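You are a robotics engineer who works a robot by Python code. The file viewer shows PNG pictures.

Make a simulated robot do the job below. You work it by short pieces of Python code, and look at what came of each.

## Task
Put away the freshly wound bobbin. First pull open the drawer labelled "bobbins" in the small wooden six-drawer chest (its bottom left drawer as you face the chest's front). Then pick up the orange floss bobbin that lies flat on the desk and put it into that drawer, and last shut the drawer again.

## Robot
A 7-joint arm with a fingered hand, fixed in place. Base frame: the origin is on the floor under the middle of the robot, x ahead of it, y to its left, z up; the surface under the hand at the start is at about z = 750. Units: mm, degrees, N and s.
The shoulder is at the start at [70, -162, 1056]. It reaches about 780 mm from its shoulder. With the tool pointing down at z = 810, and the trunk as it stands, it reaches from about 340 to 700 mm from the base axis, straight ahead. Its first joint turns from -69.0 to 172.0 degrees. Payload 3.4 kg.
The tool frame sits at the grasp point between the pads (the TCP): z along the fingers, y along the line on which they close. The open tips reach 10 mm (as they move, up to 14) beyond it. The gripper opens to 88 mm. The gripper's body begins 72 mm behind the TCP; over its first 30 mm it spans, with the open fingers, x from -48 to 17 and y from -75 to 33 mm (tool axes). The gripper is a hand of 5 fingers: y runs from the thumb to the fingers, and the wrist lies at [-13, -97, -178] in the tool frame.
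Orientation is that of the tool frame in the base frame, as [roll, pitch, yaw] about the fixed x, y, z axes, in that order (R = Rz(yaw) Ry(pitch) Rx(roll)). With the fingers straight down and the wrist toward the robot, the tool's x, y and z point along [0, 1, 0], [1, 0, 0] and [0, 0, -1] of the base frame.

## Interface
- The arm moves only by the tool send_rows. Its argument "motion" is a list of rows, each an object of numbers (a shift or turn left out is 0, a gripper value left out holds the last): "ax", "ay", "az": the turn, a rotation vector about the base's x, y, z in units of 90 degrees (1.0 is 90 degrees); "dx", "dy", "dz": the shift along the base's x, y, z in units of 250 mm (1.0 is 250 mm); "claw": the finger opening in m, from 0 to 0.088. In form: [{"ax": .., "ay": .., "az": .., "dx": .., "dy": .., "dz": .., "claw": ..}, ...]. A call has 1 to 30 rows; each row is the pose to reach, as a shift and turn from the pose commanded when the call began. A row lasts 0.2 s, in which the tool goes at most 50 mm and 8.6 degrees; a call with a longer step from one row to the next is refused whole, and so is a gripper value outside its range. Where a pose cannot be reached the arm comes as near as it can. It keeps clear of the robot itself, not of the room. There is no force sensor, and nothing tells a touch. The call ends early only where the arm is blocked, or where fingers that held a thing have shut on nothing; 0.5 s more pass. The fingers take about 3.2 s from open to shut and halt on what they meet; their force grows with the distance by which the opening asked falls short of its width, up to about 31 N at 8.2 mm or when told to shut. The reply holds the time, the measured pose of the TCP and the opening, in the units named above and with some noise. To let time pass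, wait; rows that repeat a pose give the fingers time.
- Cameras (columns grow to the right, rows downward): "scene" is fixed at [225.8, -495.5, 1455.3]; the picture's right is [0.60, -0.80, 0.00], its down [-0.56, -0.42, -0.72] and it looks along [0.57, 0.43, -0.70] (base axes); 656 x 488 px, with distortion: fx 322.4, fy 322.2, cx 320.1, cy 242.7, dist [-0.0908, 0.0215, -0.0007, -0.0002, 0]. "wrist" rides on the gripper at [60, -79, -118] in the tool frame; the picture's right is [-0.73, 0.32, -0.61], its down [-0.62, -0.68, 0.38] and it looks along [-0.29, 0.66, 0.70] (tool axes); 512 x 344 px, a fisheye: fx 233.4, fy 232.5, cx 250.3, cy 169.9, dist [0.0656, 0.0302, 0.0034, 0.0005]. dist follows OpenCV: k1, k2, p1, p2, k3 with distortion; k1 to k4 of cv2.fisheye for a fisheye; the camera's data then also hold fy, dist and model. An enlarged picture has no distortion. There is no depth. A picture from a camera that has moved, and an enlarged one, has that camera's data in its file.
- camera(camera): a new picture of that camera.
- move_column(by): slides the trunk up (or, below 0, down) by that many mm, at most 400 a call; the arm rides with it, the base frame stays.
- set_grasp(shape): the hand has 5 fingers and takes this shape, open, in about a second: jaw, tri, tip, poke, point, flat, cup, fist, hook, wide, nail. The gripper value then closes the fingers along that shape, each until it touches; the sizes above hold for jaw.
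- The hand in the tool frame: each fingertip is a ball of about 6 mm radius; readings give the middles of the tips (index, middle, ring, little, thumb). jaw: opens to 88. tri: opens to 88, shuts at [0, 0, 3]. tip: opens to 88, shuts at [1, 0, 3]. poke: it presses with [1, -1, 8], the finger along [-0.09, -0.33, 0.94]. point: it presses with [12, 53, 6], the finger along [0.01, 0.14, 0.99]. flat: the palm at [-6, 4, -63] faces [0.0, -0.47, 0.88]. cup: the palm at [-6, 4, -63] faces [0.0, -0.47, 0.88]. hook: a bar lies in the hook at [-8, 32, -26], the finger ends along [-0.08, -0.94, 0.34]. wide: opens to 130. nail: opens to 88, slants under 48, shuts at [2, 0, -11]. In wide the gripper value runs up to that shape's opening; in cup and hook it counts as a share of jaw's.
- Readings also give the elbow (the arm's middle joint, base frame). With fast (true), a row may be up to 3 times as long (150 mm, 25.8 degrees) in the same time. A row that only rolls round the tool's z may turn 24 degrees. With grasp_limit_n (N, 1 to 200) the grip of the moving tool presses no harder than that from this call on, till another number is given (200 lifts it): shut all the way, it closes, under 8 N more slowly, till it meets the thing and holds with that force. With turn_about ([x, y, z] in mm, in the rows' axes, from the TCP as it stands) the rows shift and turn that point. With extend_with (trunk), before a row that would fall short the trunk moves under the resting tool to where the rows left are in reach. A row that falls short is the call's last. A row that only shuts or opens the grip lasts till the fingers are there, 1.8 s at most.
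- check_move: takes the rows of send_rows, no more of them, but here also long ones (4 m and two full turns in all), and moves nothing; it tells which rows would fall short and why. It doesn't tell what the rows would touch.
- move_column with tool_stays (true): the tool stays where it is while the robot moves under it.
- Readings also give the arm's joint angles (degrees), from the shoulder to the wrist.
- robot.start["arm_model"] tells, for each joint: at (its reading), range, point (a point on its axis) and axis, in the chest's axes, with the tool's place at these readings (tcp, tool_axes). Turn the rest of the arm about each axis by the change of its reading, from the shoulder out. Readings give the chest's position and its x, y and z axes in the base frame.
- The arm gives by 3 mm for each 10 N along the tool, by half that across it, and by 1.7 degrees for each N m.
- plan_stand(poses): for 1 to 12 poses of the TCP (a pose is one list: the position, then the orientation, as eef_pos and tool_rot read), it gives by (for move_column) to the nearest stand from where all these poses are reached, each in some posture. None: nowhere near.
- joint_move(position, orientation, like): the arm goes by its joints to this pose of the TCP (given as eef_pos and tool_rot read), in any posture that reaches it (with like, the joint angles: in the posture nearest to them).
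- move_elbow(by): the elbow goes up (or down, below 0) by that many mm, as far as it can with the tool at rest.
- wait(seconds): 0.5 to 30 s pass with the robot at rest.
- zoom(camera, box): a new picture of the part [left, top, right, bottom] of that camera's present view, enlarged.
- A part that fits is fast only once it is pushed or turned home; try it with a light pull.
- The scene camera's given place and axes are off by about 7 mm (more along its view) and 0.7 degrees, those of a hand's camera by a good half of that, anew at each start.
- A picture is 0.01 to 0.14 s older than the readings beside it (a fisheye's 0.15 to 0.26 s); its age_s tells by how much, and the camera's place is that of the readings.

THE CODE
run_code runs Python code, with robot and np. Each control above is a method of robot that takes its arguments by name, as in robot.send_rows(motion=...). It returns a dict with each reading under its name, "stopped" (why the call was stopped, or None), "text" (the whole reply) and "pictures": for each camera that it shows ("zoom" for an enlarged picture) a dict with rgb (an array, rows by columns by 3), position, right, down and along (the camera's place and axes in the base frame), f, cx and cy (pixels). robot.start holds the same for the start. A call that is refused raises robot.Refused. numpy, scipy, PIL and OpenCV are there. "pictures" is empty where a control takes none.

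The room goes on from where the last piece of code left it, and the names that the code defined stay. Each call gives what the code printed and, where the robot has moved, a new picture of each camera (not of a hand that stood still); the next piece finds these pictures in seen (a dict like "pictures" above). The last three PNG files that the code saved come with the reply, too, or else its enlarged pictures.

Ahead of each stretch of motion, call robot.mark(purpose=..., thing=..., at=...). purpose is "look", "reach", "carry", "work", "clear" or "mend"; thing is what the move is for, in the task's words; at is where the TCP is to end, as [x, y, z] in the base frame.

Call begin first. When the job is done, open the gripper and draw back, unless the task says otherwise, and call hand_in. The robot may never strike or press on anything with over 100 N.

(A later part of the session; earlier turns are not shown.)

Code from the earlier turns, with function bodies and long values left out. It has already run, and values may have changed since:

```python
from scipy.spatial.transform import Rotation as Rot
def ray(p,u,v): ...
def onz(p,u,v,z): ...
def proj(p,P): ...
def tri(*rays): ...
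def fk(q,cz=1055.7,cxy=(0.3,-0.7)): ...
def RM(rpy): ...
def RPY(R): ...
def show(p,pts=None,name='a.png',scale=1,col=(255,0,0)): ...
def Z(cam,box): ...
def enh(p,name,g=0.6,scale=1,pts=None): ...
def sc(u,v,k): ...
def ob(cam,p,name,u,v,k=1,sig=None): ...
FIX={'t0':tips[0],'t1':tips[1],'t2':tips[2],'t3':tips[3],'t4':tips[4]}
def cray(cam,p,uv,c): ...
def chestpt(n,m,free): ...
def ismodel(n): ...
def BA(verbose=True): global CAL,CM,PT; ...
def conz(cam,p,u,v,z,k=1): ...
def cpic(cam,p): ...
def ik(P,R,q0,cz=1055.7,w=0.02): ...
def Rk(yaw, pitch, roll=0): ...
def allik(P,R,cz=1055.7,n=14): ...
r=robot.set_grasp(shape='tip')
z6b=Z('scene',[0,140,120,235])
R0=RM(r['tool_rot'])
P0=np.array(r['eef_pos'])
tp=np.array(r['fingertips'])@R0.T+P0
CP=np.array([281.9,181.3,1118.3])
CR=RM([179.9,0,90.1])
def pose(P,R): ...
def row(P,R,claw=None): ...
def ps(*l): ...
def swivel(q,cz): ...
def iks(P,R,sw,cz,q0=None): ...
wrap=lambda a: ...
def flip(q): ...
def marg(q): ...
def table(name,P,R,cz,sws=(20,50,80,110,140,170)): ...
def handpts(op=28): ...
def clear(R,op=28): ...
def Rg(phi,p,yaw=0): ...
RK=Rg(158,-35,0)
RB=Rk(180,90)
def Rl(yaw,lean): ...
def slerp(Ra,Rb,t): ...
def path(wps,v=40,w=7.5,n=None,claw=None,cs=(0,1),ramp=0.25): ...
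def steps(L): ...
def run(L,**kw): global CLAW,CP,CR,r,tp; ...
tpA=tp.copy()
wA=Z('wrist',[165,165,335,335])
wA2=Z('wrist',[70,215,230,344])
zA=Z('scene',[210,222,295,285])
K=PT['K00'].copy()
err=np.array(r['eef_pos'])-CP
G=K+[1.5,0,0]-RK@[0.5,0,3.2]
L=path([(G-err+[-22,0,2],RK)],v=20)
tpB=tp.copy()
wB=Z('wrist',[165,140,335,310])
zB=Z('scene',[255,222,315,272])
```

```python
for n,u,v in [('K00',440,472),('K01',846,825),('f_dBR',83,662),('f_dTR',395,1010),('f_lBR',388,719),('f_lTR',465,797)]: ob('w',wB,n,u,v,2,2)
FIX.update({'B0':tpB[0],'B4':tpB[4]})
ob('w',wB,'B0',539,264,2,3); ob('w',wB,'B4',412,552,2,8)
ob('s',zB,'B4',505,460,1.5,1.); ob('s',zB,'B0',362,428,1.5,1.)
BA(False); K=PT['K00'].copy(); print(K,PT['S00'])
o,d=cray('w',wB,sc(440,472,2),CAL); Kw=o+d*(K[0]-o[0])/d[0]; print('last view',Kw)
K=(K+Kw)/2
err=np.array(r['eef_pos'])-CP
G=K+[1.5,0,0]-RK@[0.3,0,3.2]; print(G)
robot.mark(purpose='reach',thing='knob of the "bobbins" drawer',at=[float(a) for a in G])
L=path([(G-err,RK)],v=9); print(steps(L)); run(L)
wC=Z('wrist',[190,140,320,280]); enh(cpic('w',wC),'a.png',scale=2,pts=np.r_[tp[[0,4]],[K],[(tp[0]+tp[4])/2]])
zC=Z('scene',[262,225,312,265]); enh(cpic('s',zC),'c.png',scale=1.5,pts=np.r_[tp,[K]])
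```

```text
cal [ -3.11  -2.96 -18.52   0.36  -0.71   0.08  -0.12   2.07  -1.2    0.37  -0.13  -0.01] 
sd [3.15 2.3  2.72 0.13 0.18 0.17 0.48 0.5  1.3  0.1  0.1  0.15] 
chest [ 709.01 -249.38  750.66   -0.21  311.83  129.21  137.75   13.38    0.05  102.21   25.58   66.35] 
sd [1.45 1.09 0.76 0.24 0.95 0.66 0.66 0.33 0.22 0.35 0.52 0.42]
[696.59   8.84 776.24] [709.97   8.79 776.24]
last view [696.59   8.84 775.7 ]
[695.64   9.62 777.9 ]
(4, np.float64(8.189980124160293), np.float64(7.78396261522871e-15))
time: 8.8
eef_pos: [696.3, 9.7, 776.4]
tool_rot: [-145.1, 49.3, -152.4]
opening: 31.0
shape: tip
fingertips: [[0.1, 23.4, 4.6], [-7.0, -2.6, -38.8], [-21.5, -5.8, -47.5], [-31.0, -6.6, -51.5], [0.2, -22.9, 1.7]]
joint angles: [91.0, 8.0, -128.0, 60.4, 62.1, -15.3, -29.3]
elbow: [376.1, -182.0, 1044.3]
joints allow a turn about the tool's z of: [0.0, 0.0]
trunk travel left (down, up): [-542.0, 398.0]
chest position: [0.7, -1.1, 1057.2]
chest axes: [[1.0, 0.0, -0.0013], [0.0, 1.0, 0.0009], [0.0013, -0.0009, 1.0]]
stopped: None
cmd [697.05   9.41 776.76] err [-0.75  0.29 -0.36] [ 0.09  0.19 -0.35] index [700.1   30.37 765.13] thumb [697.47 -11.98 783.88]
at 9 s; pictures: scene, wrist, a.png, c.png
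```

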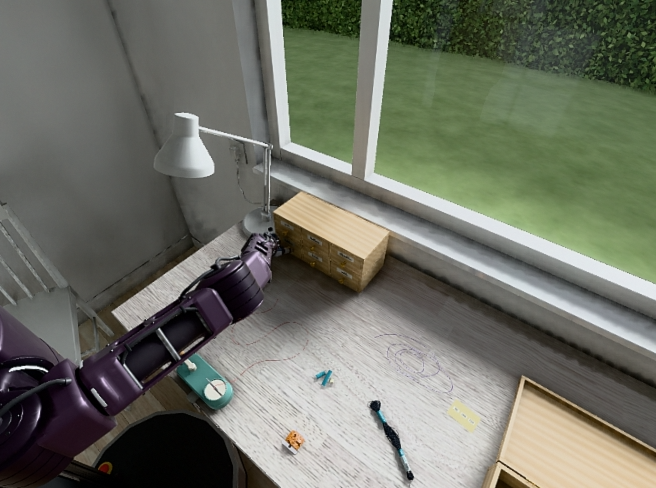

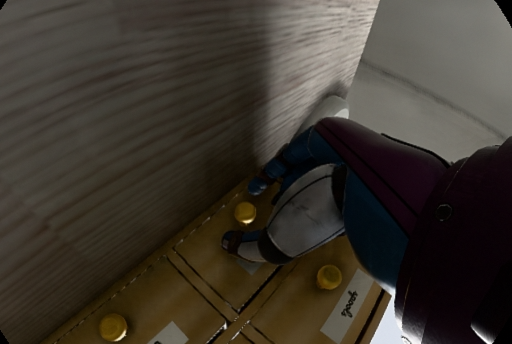

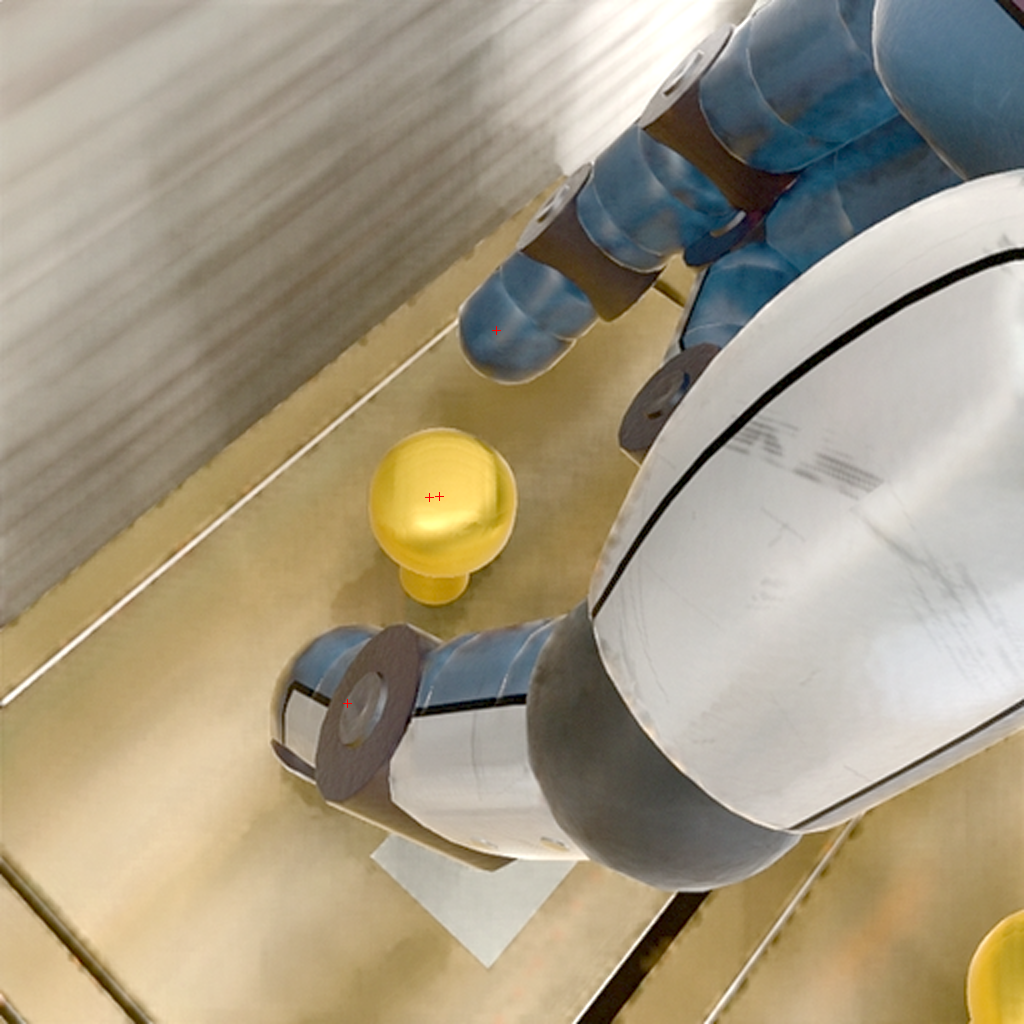

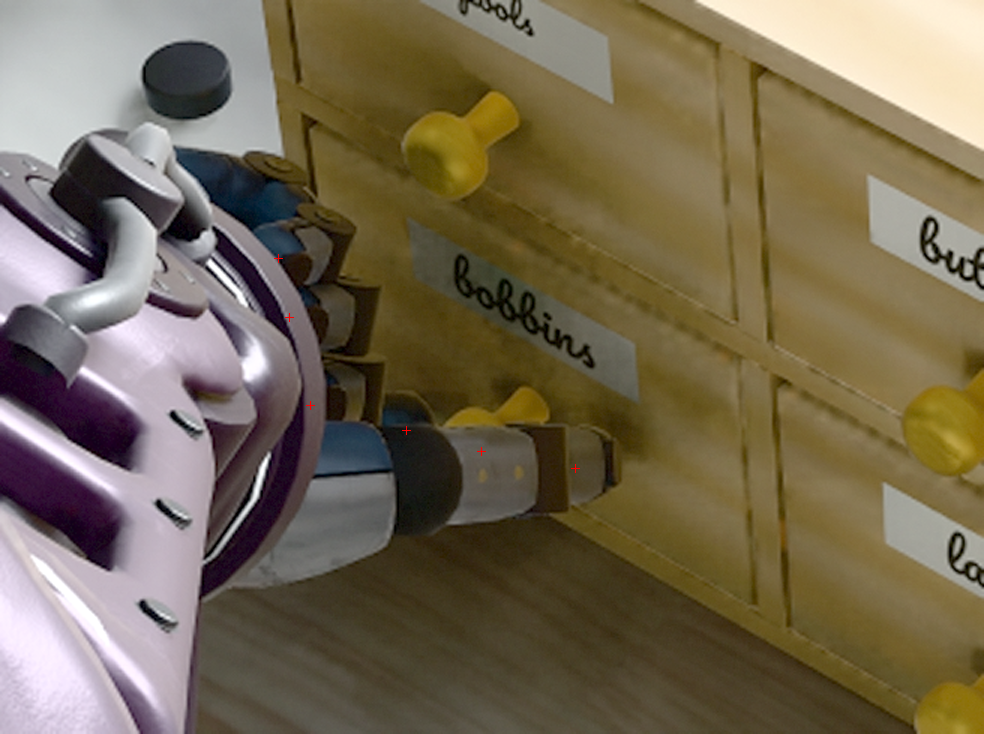

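```python
run([(CP,CR,0)],grasp_limit_n=12)
wC=Z('wrist',[190,140,320,280]); enh(cpic('w',wC),'a.png',scale=2,pts=np.r_[tp[[0,4]],[K]])
zC=Z('scene',[262,225,312,265]); enh(cpic('s',zC),'c.png',scale=1.5,pts=np.r_[tp,[K]])
```

```text
time: 10.8
eef_pos: [697.6, 8.0, 776.5]
tool_rot: [-144.8, 49.4, -152.2]
opening: 9.4
shape: tip
fingertips: [[0.9, 5.7, 2.2], [-6.6, -2.3, -45.6], [-21.1, -5.7, -50.7], [-30.9, -7.2, -55.3], [2.0, -9.3, 1.7]]
joint angles: [91.0, 8.0, -127.9, 60.4, 61.7, -15.5, -29.0]
elbow: [380.6, -184.0, 1044.3]
joints allow a turn about the tool's z of: [0.0, 0.0]
trunk travel left (down, up): [-542.0, 398.0]
chest position: [0.5, -1.5, 1057.2]
chest axes: [[1.0, -0.0002, -0.0011], [0.0002, 1.0, 0.0013], [0.0011, -0.0013, 1.0]]
stopped: None
cmd [697.05   9.41 776.76] err [ 0.55 -1.41 -0.26] [-0.03  0.01 -0.38] index [698.92  12.53 772.51] thumb [697.78  -1.6  777.57]
at 11 s; pictures: scene, wrist, a.png, c.png
```

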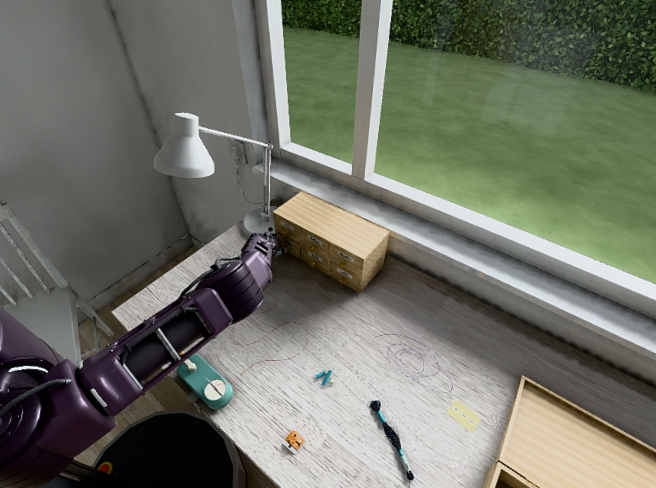

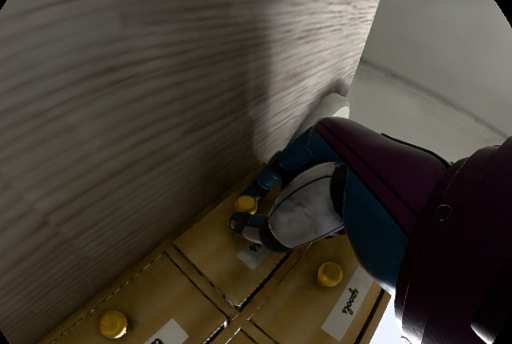

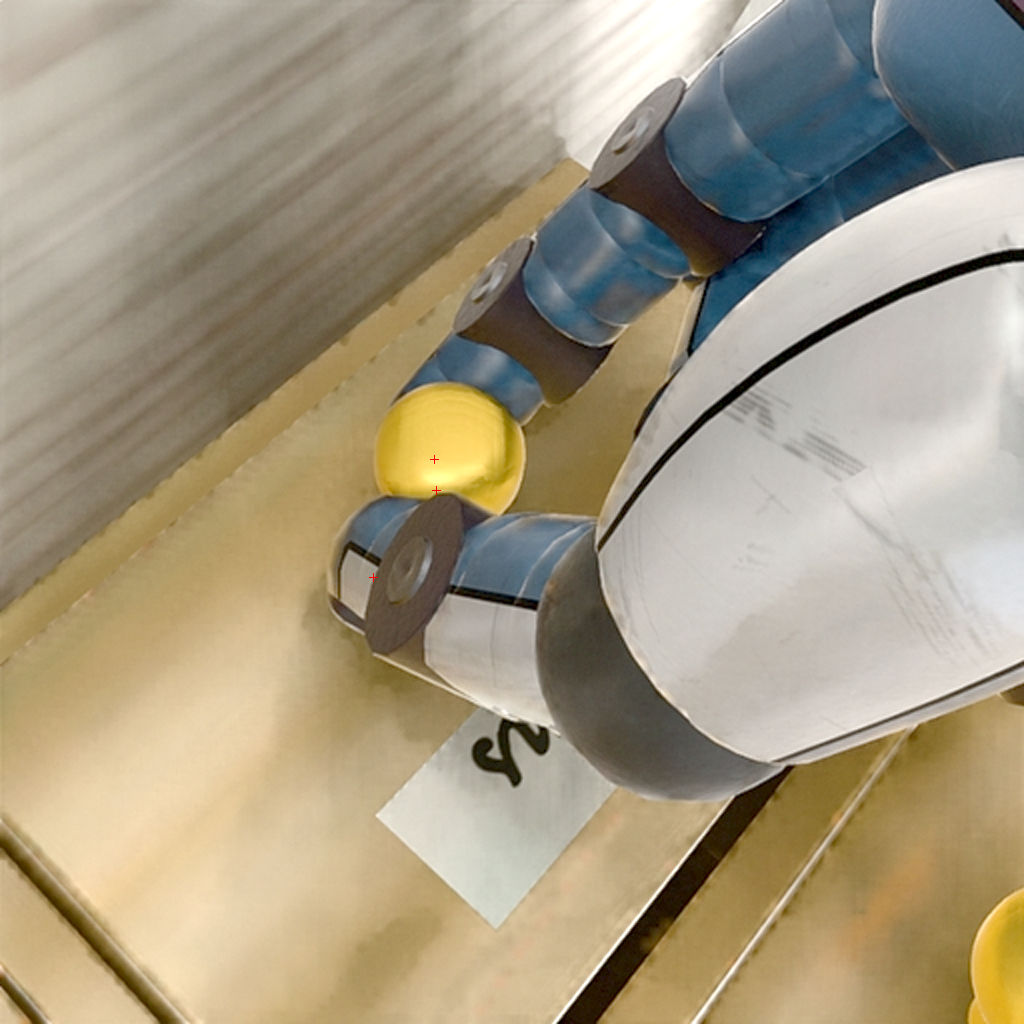

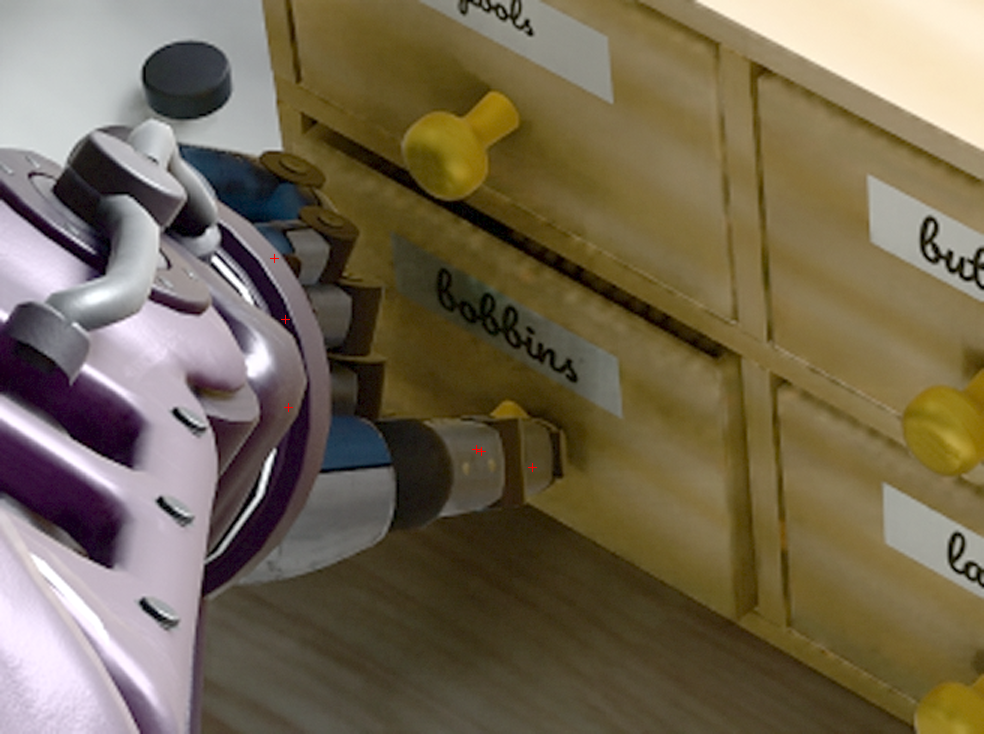

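```python
RBm=RM([-144.7,49.3,-152.0]);PBm=np.array([671.6,11.5,782.6])
def tray(cam,p,u,v,k,R=RBm,P=PBm):
    o,d=cray(cam,p,sc(u,v,k),CAL); return R.T@(o-P),R.T@d
def tx(ry,x): o,d=ry; return o+d*(x-o[0])/d[0]
print('iDIP',tx(tray('w',wB,575,170,2),8),'iPIP',tx(tray('w',wB,680,68,2),10))
print('tIP',tx(tray('w',wB,430,560,2),8))
print('tMCP',tri(tray('w',wB,672,578,2),tray('s',zB,362,474,1.5)))
for n,a,b in [('lPIP',(257,219),(580,430)),('lDIP',(298,262),(523,475)),('lMCP',(130,222),(497,314)),('tIP',(482,430),(289,562)),('tMCP',(362,474),(240,440))]:
    print(n,tri(tray('s',zB,*a,1.5),tray('s',z6b,*b,1.5,R0,P0)))
print('tCMC',tx(tray('s',z6b,222,345,1.5,R0,P0),2),'rPIP',tx(tray('s',z6b,610,427,1.5,R0,P0),-27),'mPIP',tx(tray('s',z6b,617,402,1.5,R0,P0),-13))
print('tMCP radius',46/1.5/zB['f']*np.linalg.norm(PBm-zB['position']))
def ony(cam,p,u,v,y,k=1):
    o,d=cray(cam,p,sc(u,v,k),CAL); return o+d*(y-o[1])/d[1]
print('label BR now',conz('s',zC,622,417,PT['f_lBR'][2],1.5),PT['f_lBR'])
```

```text
iDIP [  8.    26.79 -10.77] iPIP [ 10.    31.76 -30.51]
tIP [  8.   -31.08 -15.2 ]
tMCP (array([  0.91, -33.62, -42.48]), [np.float64(0.08719093920633544), np.float64(0.08719022120704695)])
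lPIP (array([-43.32,  16.21, -36.16]), [np.float64(1.5203984799828745), np.float64(1.5203986708039074)])
lDIP (array([-36.9 ,   3.33, -31.28]), [np.float64(1.614312442962581), np.float64(1.6143126525471332)])
lMCP (array([-41.59,  15.98, -67.94]), [np.float64(1.917285156323998), np.float64(1.9172853625870796)])
tIP (array([ -9.43, -43.74, -20.61]), [np.float64(1.1217453382556706), np.float64(1.1217455297385581)])
tMCP (array([  0.65, -36.13, -45.47]), [np.float64(0.633612787040293), np.float64(0.633612940877604)])
tCMC [  2.   -26.55 -67.01] rPIP [-27.    24.97 -27.14] mPIP [-13.    31.44 -25.41]
tMCP radius 9.31478133121416
label BR now [705.94 -15.39 791.09] [709.88 -16.04 791.09]
at 11 s; pictures: none, as the robot has not moved
```

```python
from scipy.optimize import minimize
def caps(a,b,n=4): return [np.array(a)*(1-t)+np.array(b)*t for t in np.linspace(0,1,n)]
def handsph(op=33,zt=0):
    h=op/2+6; S=[]
    for ch in [[(1,h,zt,6),(3,h+6,-13,6.5),(5,h+10,-32,7),(8,22,-62,9)],
               [(0,-h,zt,7),(1,-h-9,-16,8),(1,-h-12,-43,9.5),(2,-27,-67,12)],
               [(-7,-3,-39,6),(-7,12,-26,6.5),(-8,30,-28,7),(-8,24,-60,9)],
               [(-21,-6,-46,6),(-22,8,-30,6.5),(-23,24,-30,7),(-24,21,-62,9)],
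               [(-31,-7,-50,6),(-33,3,-33,6.5),(-38,16,-37,7),(-39,14,-68,9),(-36,-25,-100,12)]]:
        for a,b in zip(ch[:-1],ch[1:]): S+=caps(a,b)
    S+=[(-13,-58,-125,35),(-13,-97,-178,50),(60,-79,-118,25)]
    return np.array(S,float)
def bobsph(zc=0): return np.array([(x,y,zc,2) for x in(-19,0,19) for y in(-17,0,17)],float)
XF=710.;YC=8.8;ZD=750.7
def boxes(d,wi=42,ztop=812):
    return {'chest':([XF,-250,815],[840,62,888.5]),'knob':([XF-19,YC-7,835.5],[XF,YC+7,849.5]),'front':([XF-d,YC-47,757],[XF-d+6,YC+47,815]),
            'left':([XF-d,YC+wi,757],[840,YC+46,ztop]),'right':([XF-d,YC-46,757],[840,YC-wi,ztop])}
def clr(S,P,R,BX,det=False):
    W=S[:,:3]@R.T+P; out={}
    for n,(lo,hi) in BX.items():
        q=np.maximum(np.array(lo)-W,W-np.array(hi)); dd=np.linalg.norm(np.maximum(q,0),axis=1)+np.minimum(q.max(1),0)-S[:,3]
        out[n]=(round(float(dd.min()),1),S[dd.argmin()]) if det else dd.min()
    return out if det else min(out.values())
S_=np.r_[handsph(36),bobsph()]
for d in (75,85,95):
  for lean in (0,15):
    res=[]
    for yaw in (90,105,120,135,150,165,180):
        R=Rl(yaw,lean); best=max((clr(S_,np.array([x,y,768.]),R,boxes(d)),x,y) for x in range(int(XF-d+24),int(XF-15),3) for y in range(-8,27,3))
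        res.append((yaw,round(float(best[0]),1),best[1],best[2]))
    print(d,lean,res)
```

```text
75 0 [(90, -6.5, 680, 25), (105, -5.7, 680, 25), (120, -7.6, 677, 25), (135, -7.5, 671, 16), (150, -4.8, 665, 4), (165, -8.1, 665, -8), (180, -8.8, 668, 19)]
75 15 [(90, -7.4, 689, 25), (105, -6.4, 692, 16), (120, -6.7, 689, 7), (135, -5.6, 683, -2), (150, -7.6, 674, 7), (165, -6.3, 680, 16), (180, -2.3, 668, 10)]
85 0 [(90, -1.5, 676, 19), (105, -1.7, 676, 13), (120, -2.2, 670, 7), (135, -2.8, 664, 1), (150, -3.8, 664, 4), (165, -6.3, 649, 16), (180, -6.0, 649, 13)]
85 15 [(90, -4.8, 682, 7), (105, -4.6, 685, -8), (120, -4.2, 679, 7), (135, -3.1, 676, -2), (150, -3.8, 670, 4), (165, -3.0, 661, 10), (180, -2.3, 667, 10)]
95 0 [(90, -1.4, 666, 22), (105, -1.5, 675, 13), (120, -0.8, 663, 4), (135, -2.4, 657, 1), (150, -3.4, 648, 4), (165, -3.2, 639, 10), (180, -2.3, 645, 10)]
95 15 [(90, -1.4, 675, 25), (105, -1.3, 675, 13), (120, -0.8, 675, 4), (135, -1.1, 669, 1), (150, -1.6, 660, 7), (165, -0.8, 657, 10), (180, -2.3, 666, 10)]
at 11 s; pictures: none, as the robot has not moved
```

```python
G0=CP.copy()
robot.mark(purpose='work',thing='"bobbins" drawer',at=[float(a) for a in G0+[-70,0,0]])
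L=path([(G0+[-70,0,0],RK)],v=10); print(steps(L)); run(L)
wD=Z('wrist',[100,120,400,344]); enh(cpic('w',wD),'a.png',scale=2)
zD=Z('scene',[245,205,335,275]); enh(cpic('s',zD),'c.png',scale=1.5,pts=[PT[n] for n in('FLT','K01','K10','K11')])
```

```text
(10, np.float64(9.333333333333371), np.float64(7.0594245807187255e-15))
time: 13.1
eef_pos: [626.5, 8.5, 777.8]
tool_rot: [-145.0, 49.4, -152.4]
opening: 8.0
shape: tip
fingertips: [[1.1, 6.0, 3.2], [-6.9, -1.6, -48.7], [-20.3, -5.1, -54.4], [-30.7, -4.7, -59.0], [1.2, -10.3, 1.6]]
joint angles: [87.0, 20.2, -113.7, 86.3, 35.0, -34.4, -14.2]
elbow: [369.2, -243.2, 1026.4]
joints allow a turn about the tool's z of: [150.0, -120.0]
trunk travel left (down, up): [-542.0, 398.0]
chest position: [2.3, -1.0, 1055.9]
chest axes: [[1.0, 0.0, -0.0013], [0.0, 1.0, 0.0015], [0.0013, -0.0015, 1.0]]
stopped: None
cmd [627.05   9.41 776.76] err [-0.55 -0.91  1.04] [ 0.08  0.07 -0.42] index [628.52  13.03 773.02] thumb [627.05  -1.77 779.88]
at 13 s; pictures: scene, wrist, a.png, c.png
```

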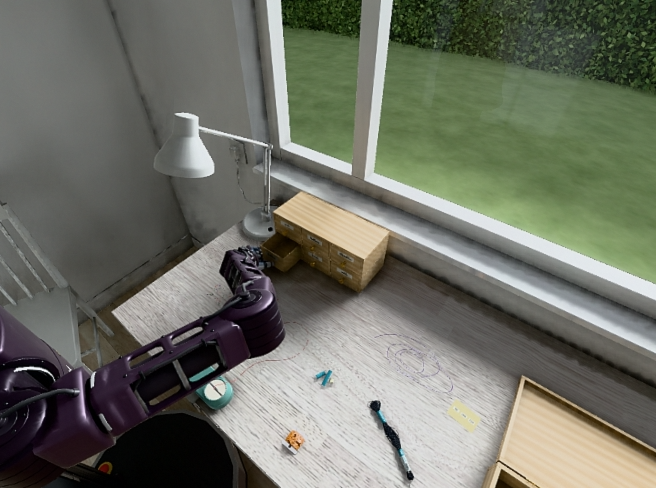

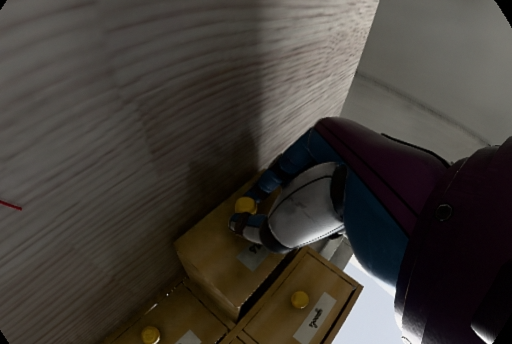

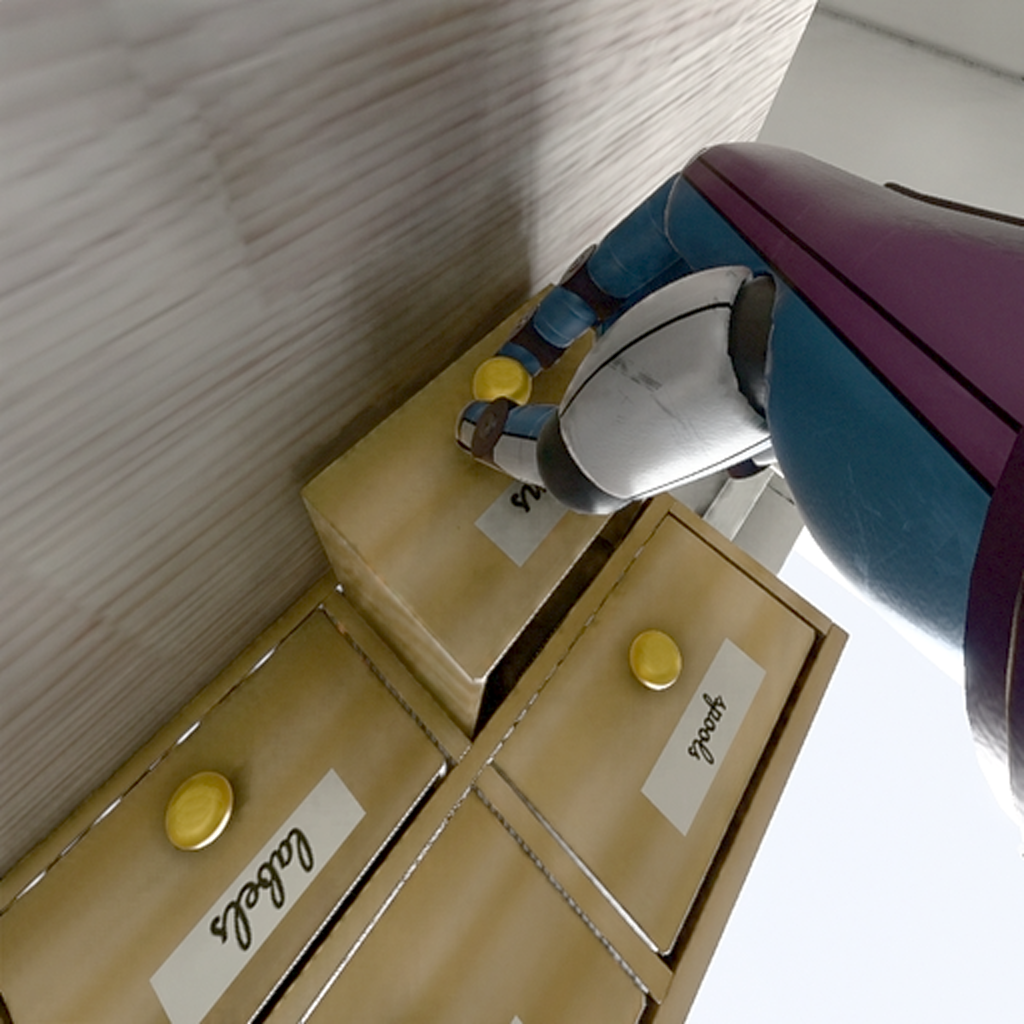

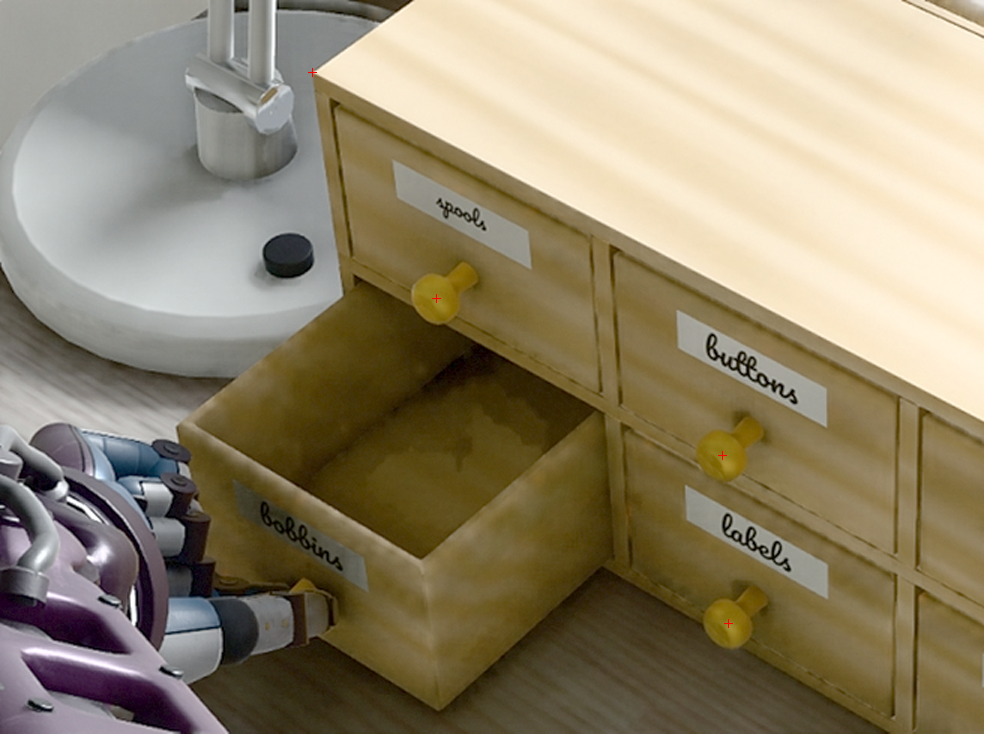

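```python
zE=Z('scene',[256,226,312,276]); enh(zE,'c.png',g=0.5,scale=1.5)
print('label BR',conz('s',zD,368,591,PT['f_lBR'][2],1.5))
print('front bottom right',ony('s',zD,440,711,-38,1.5), tri(cray('s',zD,sc(440,711,1.5),CAL),cray('w',wD,sc(301,491,2),CAL)))
for n,uv in [('out FL',(177,427)),('in FL',(195,425)),('in FR',(421,559)),('out FR',(423,572)),('in BR',(595,408)),('out BR',(605,414))]:
    print(n,conz('s',zD,*uv,814.5,1.5))
print('floor',ony('s',zD,400,405,52,1.5),ony('s',zD,310,478,52,1.5))
print({n:PT[n] for n in PT if n.startswith('f_d')})
```

```text
label BR [635.4  -15.26 791.09]
front bottom right [635.38 -38.   756.54] (array([634.15, -39.48, 758.41]), [np.float64(0.2377421189405332), np.float64(0.23774240603710678)])
out FL [634.51  53.51 814.5 ]
in FL [638.12  50.05 814.5 ]
in FR [638.11 -35.33 814.5 ]
out FR [634.88 -38.99 814.5 ]
in BR [710.85 -35.05 814.5 ]
out BR [710.69 -38.85 814.5 ]
floor [717.29  52.   759.92] [677.77  52.   760.17]
{'f_dTL': array([710.15,  55.2 , 814.67]), 'f_dBR': array([709.8 , -38.37, 756.49]), 'f_dBL': array([710.16,  57.54, 757.17]), 'f_dTR': array([709.8 , -38.35, 814.41])}
at 13 s; pictures: c.png
```

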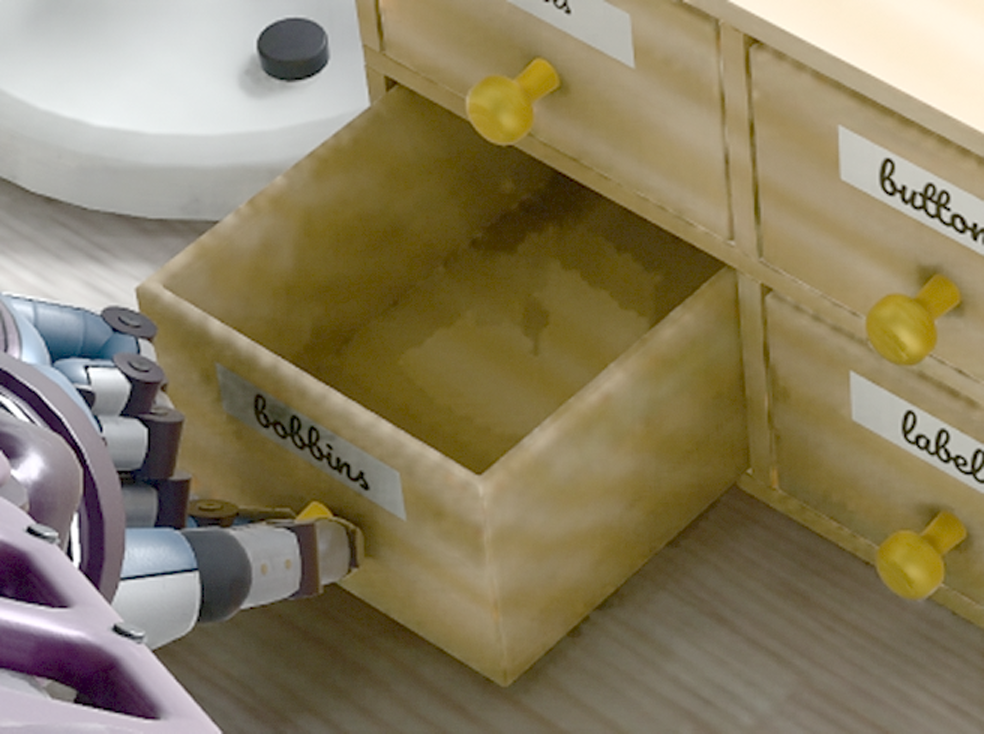

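```python
from scipy.optimize import differential_evolution
YC=8.4
def boxes(d,wi=43.2,ztop=814.5):
    return {'chest':([XF,-250,817],[840,62,888.5]),'knob':([XF-19,YC-7,835.5],[XF,YC+7,849.5]),'front':([XF-d-10,YC-60,700],[XF-d+3.7,YC+60,ztop]),
            'left':([XF-d,YC+wi,700],[840,YC+60,ztop]),'right':([XF-d,YC-60,700],[840,YC-wi,ztop])}
def Rp(yaw,lx,ly): return Rot.from_euler('xy',[lx,-ly],degrees=True).as_matrix()@Rk(yaw,90)
S_=np.r_[handsph(36),bobsph()]
for d in (75,85,92):
  for zt in (768,778,788):
    BX=boxes(d)
    f=lambda x:-clr(S_,np.array([x[0],x[1],zt]),Rp(*x[2:]),BX)+0.002*(abs(x[3])+abs(x[4]))
    o=differential_evolution(f,[(XF-d+15,700),(-20,35),(80,200),(-25,25),(-5,35)],seed=1,maxiter=60,popsize=12,tol=1e-3,polish=False)
    print(d,zt,round(-o.fun,1),o.x)
# bobbin outline
zb=Z('scene',[277,426,311,456]); enh(zb,'a.png',g=1,scale=1.5)
```

```text
75 768 3.0 [678.67   7.98 198.78  -5.31  15.57]
75 778 1.5 [670.96   1.01 183.43 -18.43  20.23]
75 788 1.4 [666.7    1.05 183.1  -18.31  21.87]
85 768 3.0 [670.81   8.02 198.47  -5.36  15.43]
85 778 3.3 [673.78   5.28 197.47  -9.55  25.24]
85 788 4.0 [672.36   6.75 199.81  -6.21  27.28]
92 768 3.0 [669.19   7.92 198.38  -5.51  16.04]
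92 778 3.6 [661.63   6.54 198.67  -7.17  17.38]
92 788 4.0 [656.69   6.41 199.92  -7.07  13.73]
at 13 s; pictures: a.png
```

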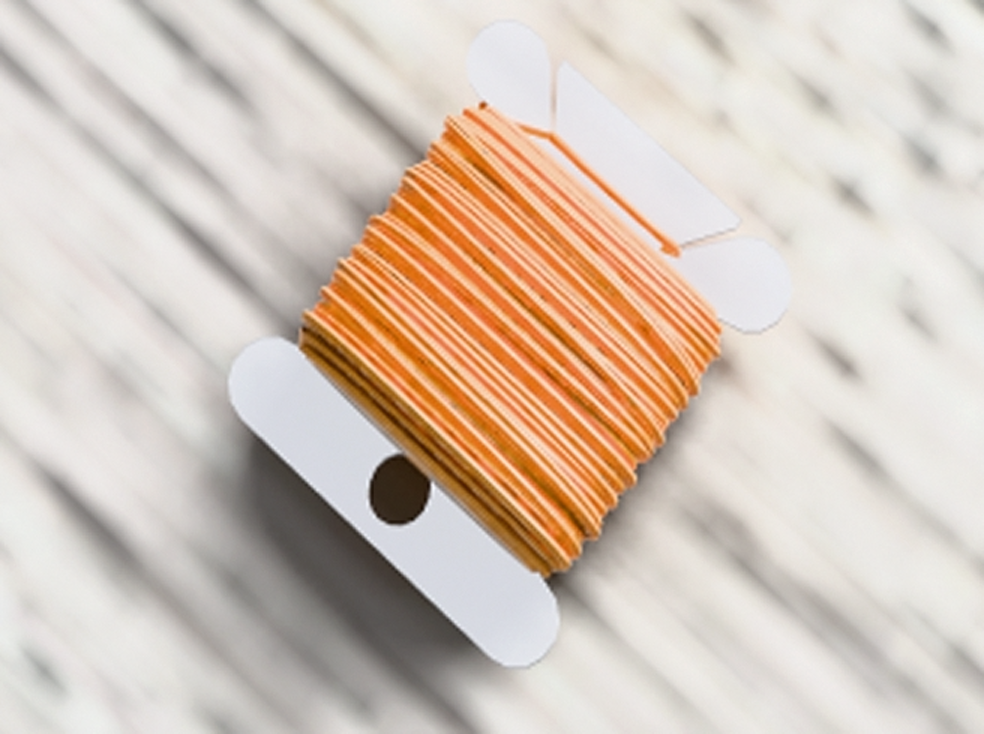

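```python
robot.mark(purpose='work',thing='"bobbins" drawer',at=[float(a) for a in G0+[-81,0,0]])
L=path([(G0+[-81,0,0],RK)],v=6); print(steps(L)); run(L)
zD=Z('scene',[245,205,335,275]); enh(cpic('s',zD),'c.png',scale=1.5,pts=[PT[n] for n in('FLT','K01','K10','K11')]+[PT['f_lBR']-[85.5,0,0]])
for n,uv in [('tl',(380,215)),('tr',(660,445)),('t1',(303,325)),('t2',(565,570)),('t3',(720,335)),('t4',(465,110)),('e1',(275,385)),('e2',(515,620)),('e3',(748,287)),('e4',(508,62)),('near',(365,540)),('far',(650,140)),('hole',(400,490))]:
    print(n,conz('s',zb,*uv,755.5,1.5))
```

```text
(3, np.float64(4.888888888888914), np.float64(6.855905105884241e-15))
time: 14.1
eef_pos: [615.7, 8.2, 777.0]
tool_rot: [-144.7, 49.5, -151.9]
opening: 8.0
shape: tip
fingertips: [[1.1, 6.0, 3.2], [-6.9, -1.6, -48.7], [-20.3, -5.1, -54.4], [-30.7, -4.7, -59.0], [1.2, -10.3, 1.6]]
joint angles: [86.5, 21.4, -112.9, 89.5, 32.7, -36.6, -12.7]
elbow: [366.4, -249.0, 1025.1]
joints allow a turn about the tool's z of: [150.0, -120.0]
trunk travel left (down, up): [-542.0, 398.0]
chest position: [2.0, -1.0, 1056.0]
chest axes: [[1.0, 0.0, -0.0009], [0.0, 1.0, 0.0014], [0.0009, -0.0014, 1.0]]
stopped: None
cmd [616.05   9.41 776.76] err [-0.35 -1.21  0.24] [-0.04 -0.11 -0.15] index [617.71  12.73 772.22] thumb [616.29  -2.06 779.1 ]
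tl [ 318.3  -331.78  755.5 ]
tr [ 320.02 -364.2   755.5 ]
t1 [ 307.36 -332.09  755.5 ]
t2 [ 307.44 -363.65  755.5 ]
t3 [ 330.01 -362.99  755.5 ]
t4 [ 329.6  -332.34  755.5 ]
e1 [ 302.26 -333.27  755.5 ]
e2 [ 301.84 -362.58  755.5 ]
e3 [ 334.54 -362.58  755.5 ]
e4 [ 335.08 -332.9   755.5 ]
near [ 298.24 -347.86  755.5 ]
far [ 338.23 -347.69  755.5 ]
hole [ 303.05 -347.8   755.5 ]
at 14 s; pictures: scene, wrist, c.png
```

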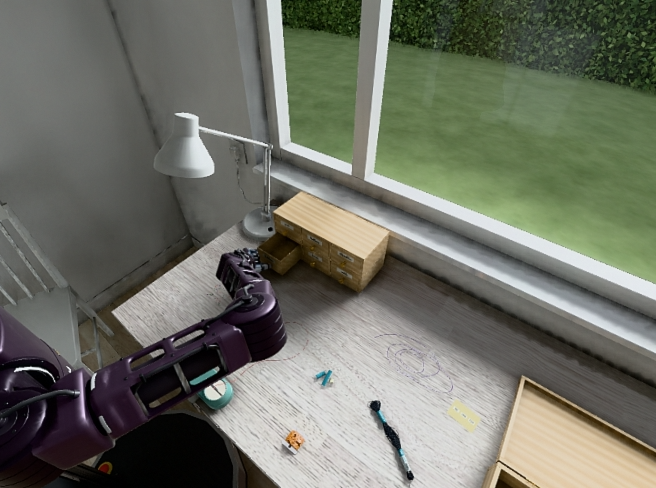

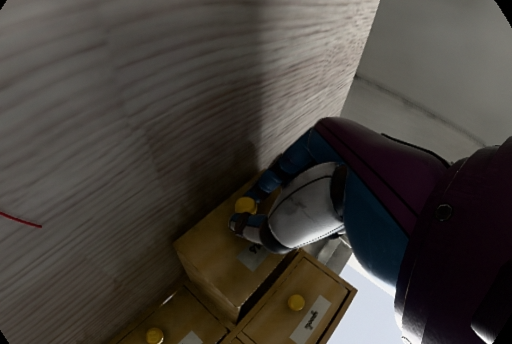

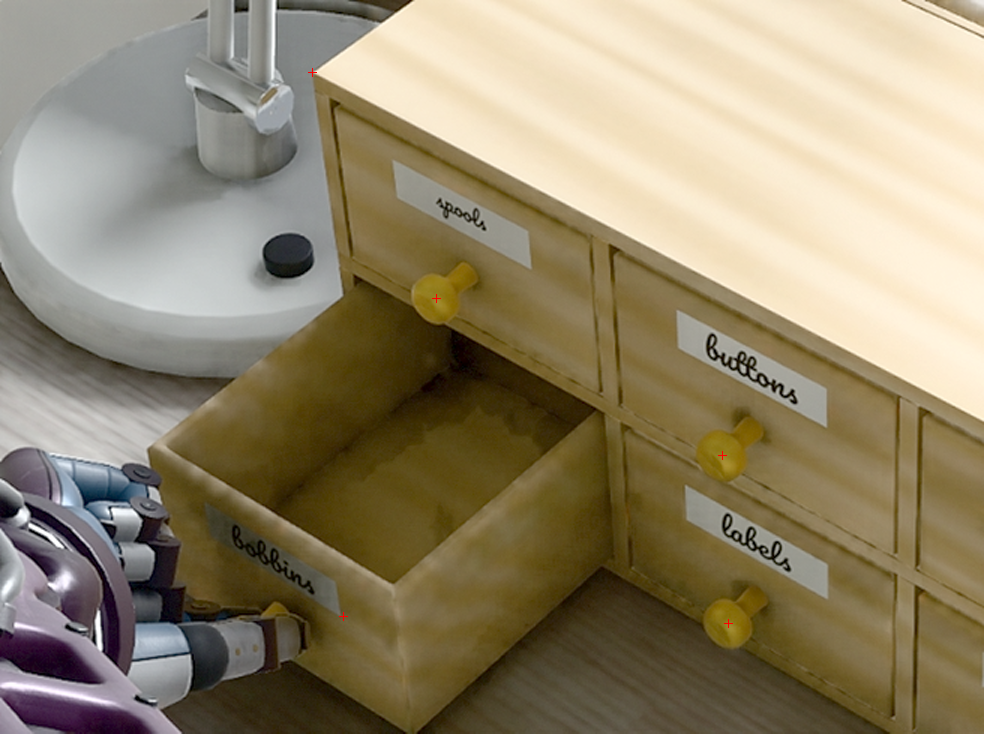

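```python
B=np.array([318.4,-347.8,755.5])
robot.mark(purpose='clear',thing='knob of the "bobbins" drawer',at=[float(a) for a in CP+[-1.5,0,0]])
run([(CP+[-1.5,0,0],RK,28)])
if r['opening']>22:
    L=path([(CP+[-24,-1,8],RK),([460,-165,845],slerp(RK,RB,.55)),(B+[0,0,55],RB)],v=42); print(steps(L),[a[0].round(0) for a in L[:4]])
    ck=robot.check_move(motion=[row(*a) for a in L])['text']; print(ck)
    if ck.startswith('every'):
        robot.mark(purpose='reach',thing='orange floss bobbin',at=[float(a) for a in B+[0,0,55]])
        run(L)
```

```text
time: 14.8
eef_pos: [614.4, 8.8, 774.5]
tool_rot: [-144.9, 49.4, -152.2]
opening: 16.1
shape: tip
fingertips: [[0.1, 10.9, 3.6], [-6.9, -1.6, -48.7], [-20.3, -5.1, -54.4], [-30.7, -4.7, -59.0], [1.2, -14.1, 1.9]]
joint angles: [86.4, 21.5, -112.9, 89.9, 32.6, -36.7, -12.6]
elbow: [364.6, -249.7, 1027.5]
joints allow a turn about the tool's z of: [150.0, -120.0]
trunk travel left (down, up): [-542.0, 398.0]
chest position: [2.2, -0.6, 1055.9]
chest axes: [[1.0, 0.0002, -0.0011], [-0.0002, 1.0, 0.001], [0.0011, -0.001, 1.0]]
stopped: None
cmd [614.55   9.41 776.76] err [-0.15 -0.61 -2.26] [ 0.03  0.04 -0.3 ] index [617.34  18.09 768.43] thumb [615.2   -5.06 777.85]
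at 15 s; pictures: scene, wrist
```

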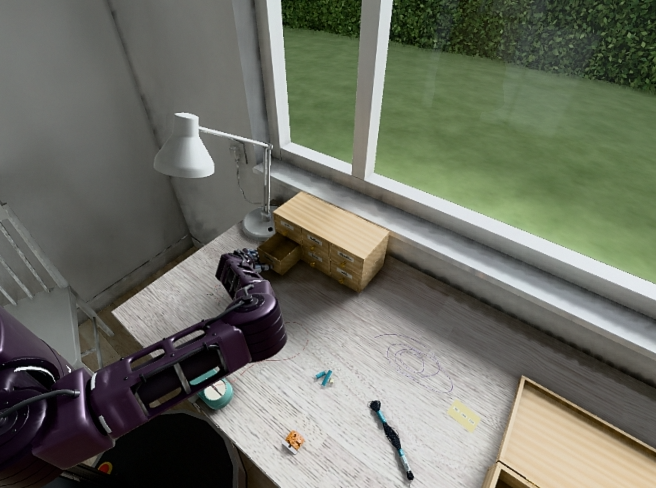

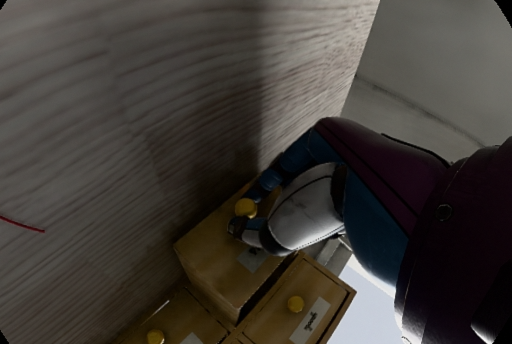

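```python
o=robot.zoom(camera='wrist',box=[190,140,320,280]); print(o['text']); enh(o['pictures']['zoom'],'a.png',scale=1.5)
```

```text
3.38 times; it has an f, cx and cy of its own
at 15 s; pictures: a.png
```

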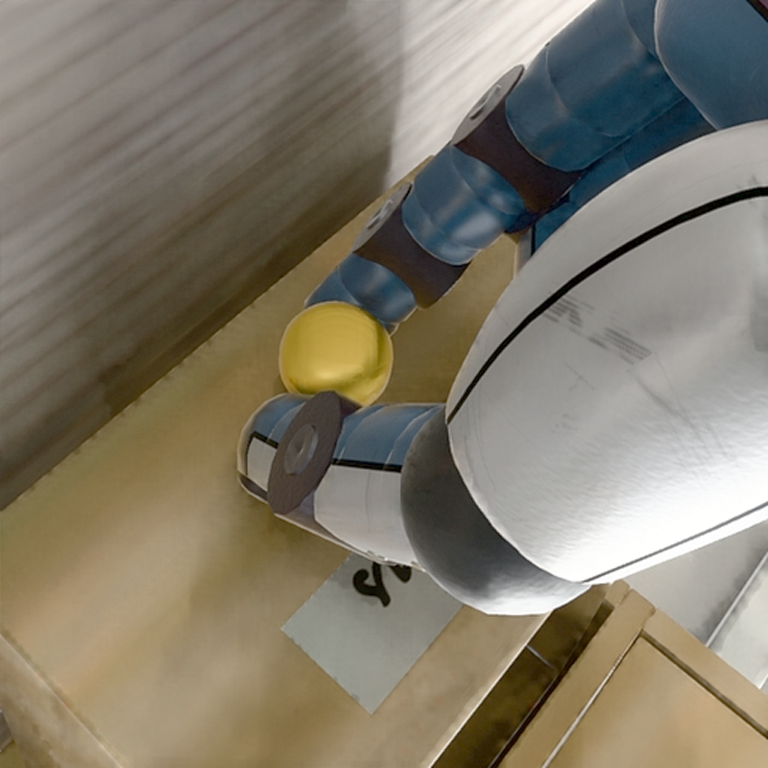

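```python
run([(CP,CR,32)])
if r['opening']>24:
    L=path([(CP+[-24,-1,8],RK),([460,-165,845],slerp(RK,RB,.55)),(B+[0,0,55],RB)],v=42); print(steps(L),[a[0].round(0) for a in L[:4]])
    ck=robot.check_move(motion=[row(*a) for a in L])['text']; print(ck)
    if ck.startswith('every'):
        robot.mark(purpose='reach',thing='orange floss bobbin',at=[float(a) for a in B+[0,0,55]])
        run(L)
```

```text
time: 15.7
eef_pos: [614.5, 8.5, 774.8]
tool_rot: [-144.9, 49.4, -152.2]
opening: 32.4
shape: tip
fingertips: [[0.2, 22.6, 2.6], [-7.1, -2.4, -39.9], [-21.5, -6.1, -47.9], [-31.5, -7.3, -51.6], [-0.1, -22.0, 2.6]]
joint angles: [86.4, 21.5, -112.9, 89.9, 32.6, -36.7, -12.6]
elbow: [367.9, -251.3, 1027.6]
joints allow a turn about the tool's z of: [150.0, -120.0]
trunk travel left (down, up): [-542.0, 398.0]
chest position: [2.1, -0.6, 1055.9]
chest axes: [[1.0, 0.0, -0.001], [0.0, 1.0, 0.0011], [0.001, -0.0011, 1.0]]
stopped: None
cmd [614.55   9.41 776.76] err [-0.05 -0.91 -1.96] [ 0.03  0.04 -0.3 ] index [616.62  28.83 764.81] thumb [616.58 -12.44 781.72]
(16, np.float64(46.474403973295324), np.float64(5.806377420912272)) [array([609.,   9., 778.]), array([595.,   9., 783.]), array([576.,   5., 791.]), array([552., -12., 803.])]
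every row is in reach
fingertips at the last pose, as now bent (base frame): [[318.0, -326.0, 807.0], [325.0, -351.0, 850.0], [339.0, -354.0, 857.0], [349.0, -355.0, 862.0], [318.0, -370.0, 807.0]]
time: 20.1
eef_pos: [317.6, -348.5, 811.6]
tool_rot: [-180.0, 0.0, 179.8]
opening: 35.1
shape: tip
fingertips: [[0.2, 22.6, 2.6], [-6.9, -2.9, -39.2], [-21.2, -6.1, -45.9], [-30.4, -7.3, -52.7], [0.3, -22.5, 1.4]]
joint angles: [106.7, 94.3, -118.6, 106.4, 122.9, -73.4, -86.3]
elbow: [75.9, -470.6, 1042.1]
joints allow a turn about the tool's z of: [110.0, -10.0]
trunk travel left (down, up): [-542.0, 398.0]
chest position: [-0.4, -1.6, 1054.4]
chest axes: [[1.0, 0.0, 0.0], [0.0, 1.0, 0.0024], [0.0, -0.0024, 1.0]]
stopped: None
cmd [ 318.4 -347.8  810.5] err [-0.8 -0.7  1.1] [-0.  -0.  -0.2] index [ 317.48 -325.9   809.  ] thumb [ 317.22 -371.    810.2 ]
at 20 s; pictures: scene, wrist
```

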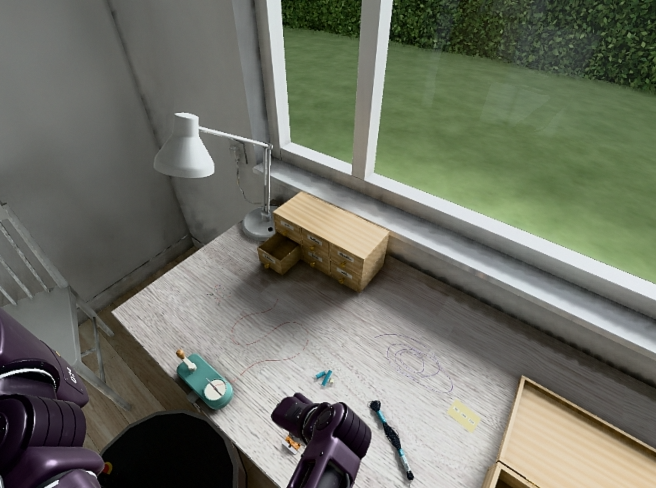

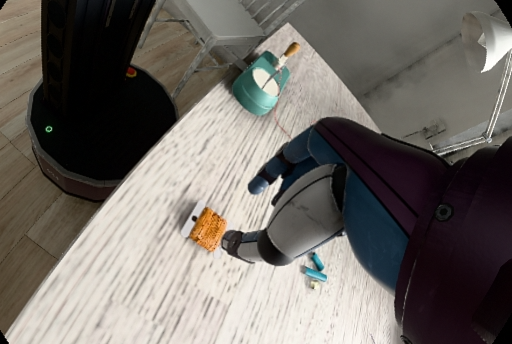

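```python
tpE=tp.copy()
wE=Z('wrist',[168,190,242,264]); enh(wE,'a.png',g=1,scale=2)
zF=Z('scene',[262,388,342,462]); enh(cpic('s',zF),'c.png',g=.8,scale=1.5,pts=tp)
BP={n:conz('s',zb,*uv,755.5,1.5) for n,uv in [('e1',(275,385)),('e2',(515,620)),('e3',(748,287)),('e4',(508,62)),('hole',(400,490))]}
for n in BP: print(n,proj(cpic('w',wE),BP[n])*2)
zG=Z('scene',[250,226,312,280]); enh(zG,'b.png',g=0.5,scale=1.5)
```

```text
e1 [[485.63 189.1 ]]
e2 [[253.24 563.33]]
e3 [[671.8 843.5]]
e4 [[857.1  456.21]]
hole [[389.02 373.6 ]]
at 20 s; pictures: a.png, c.png, b.png
```

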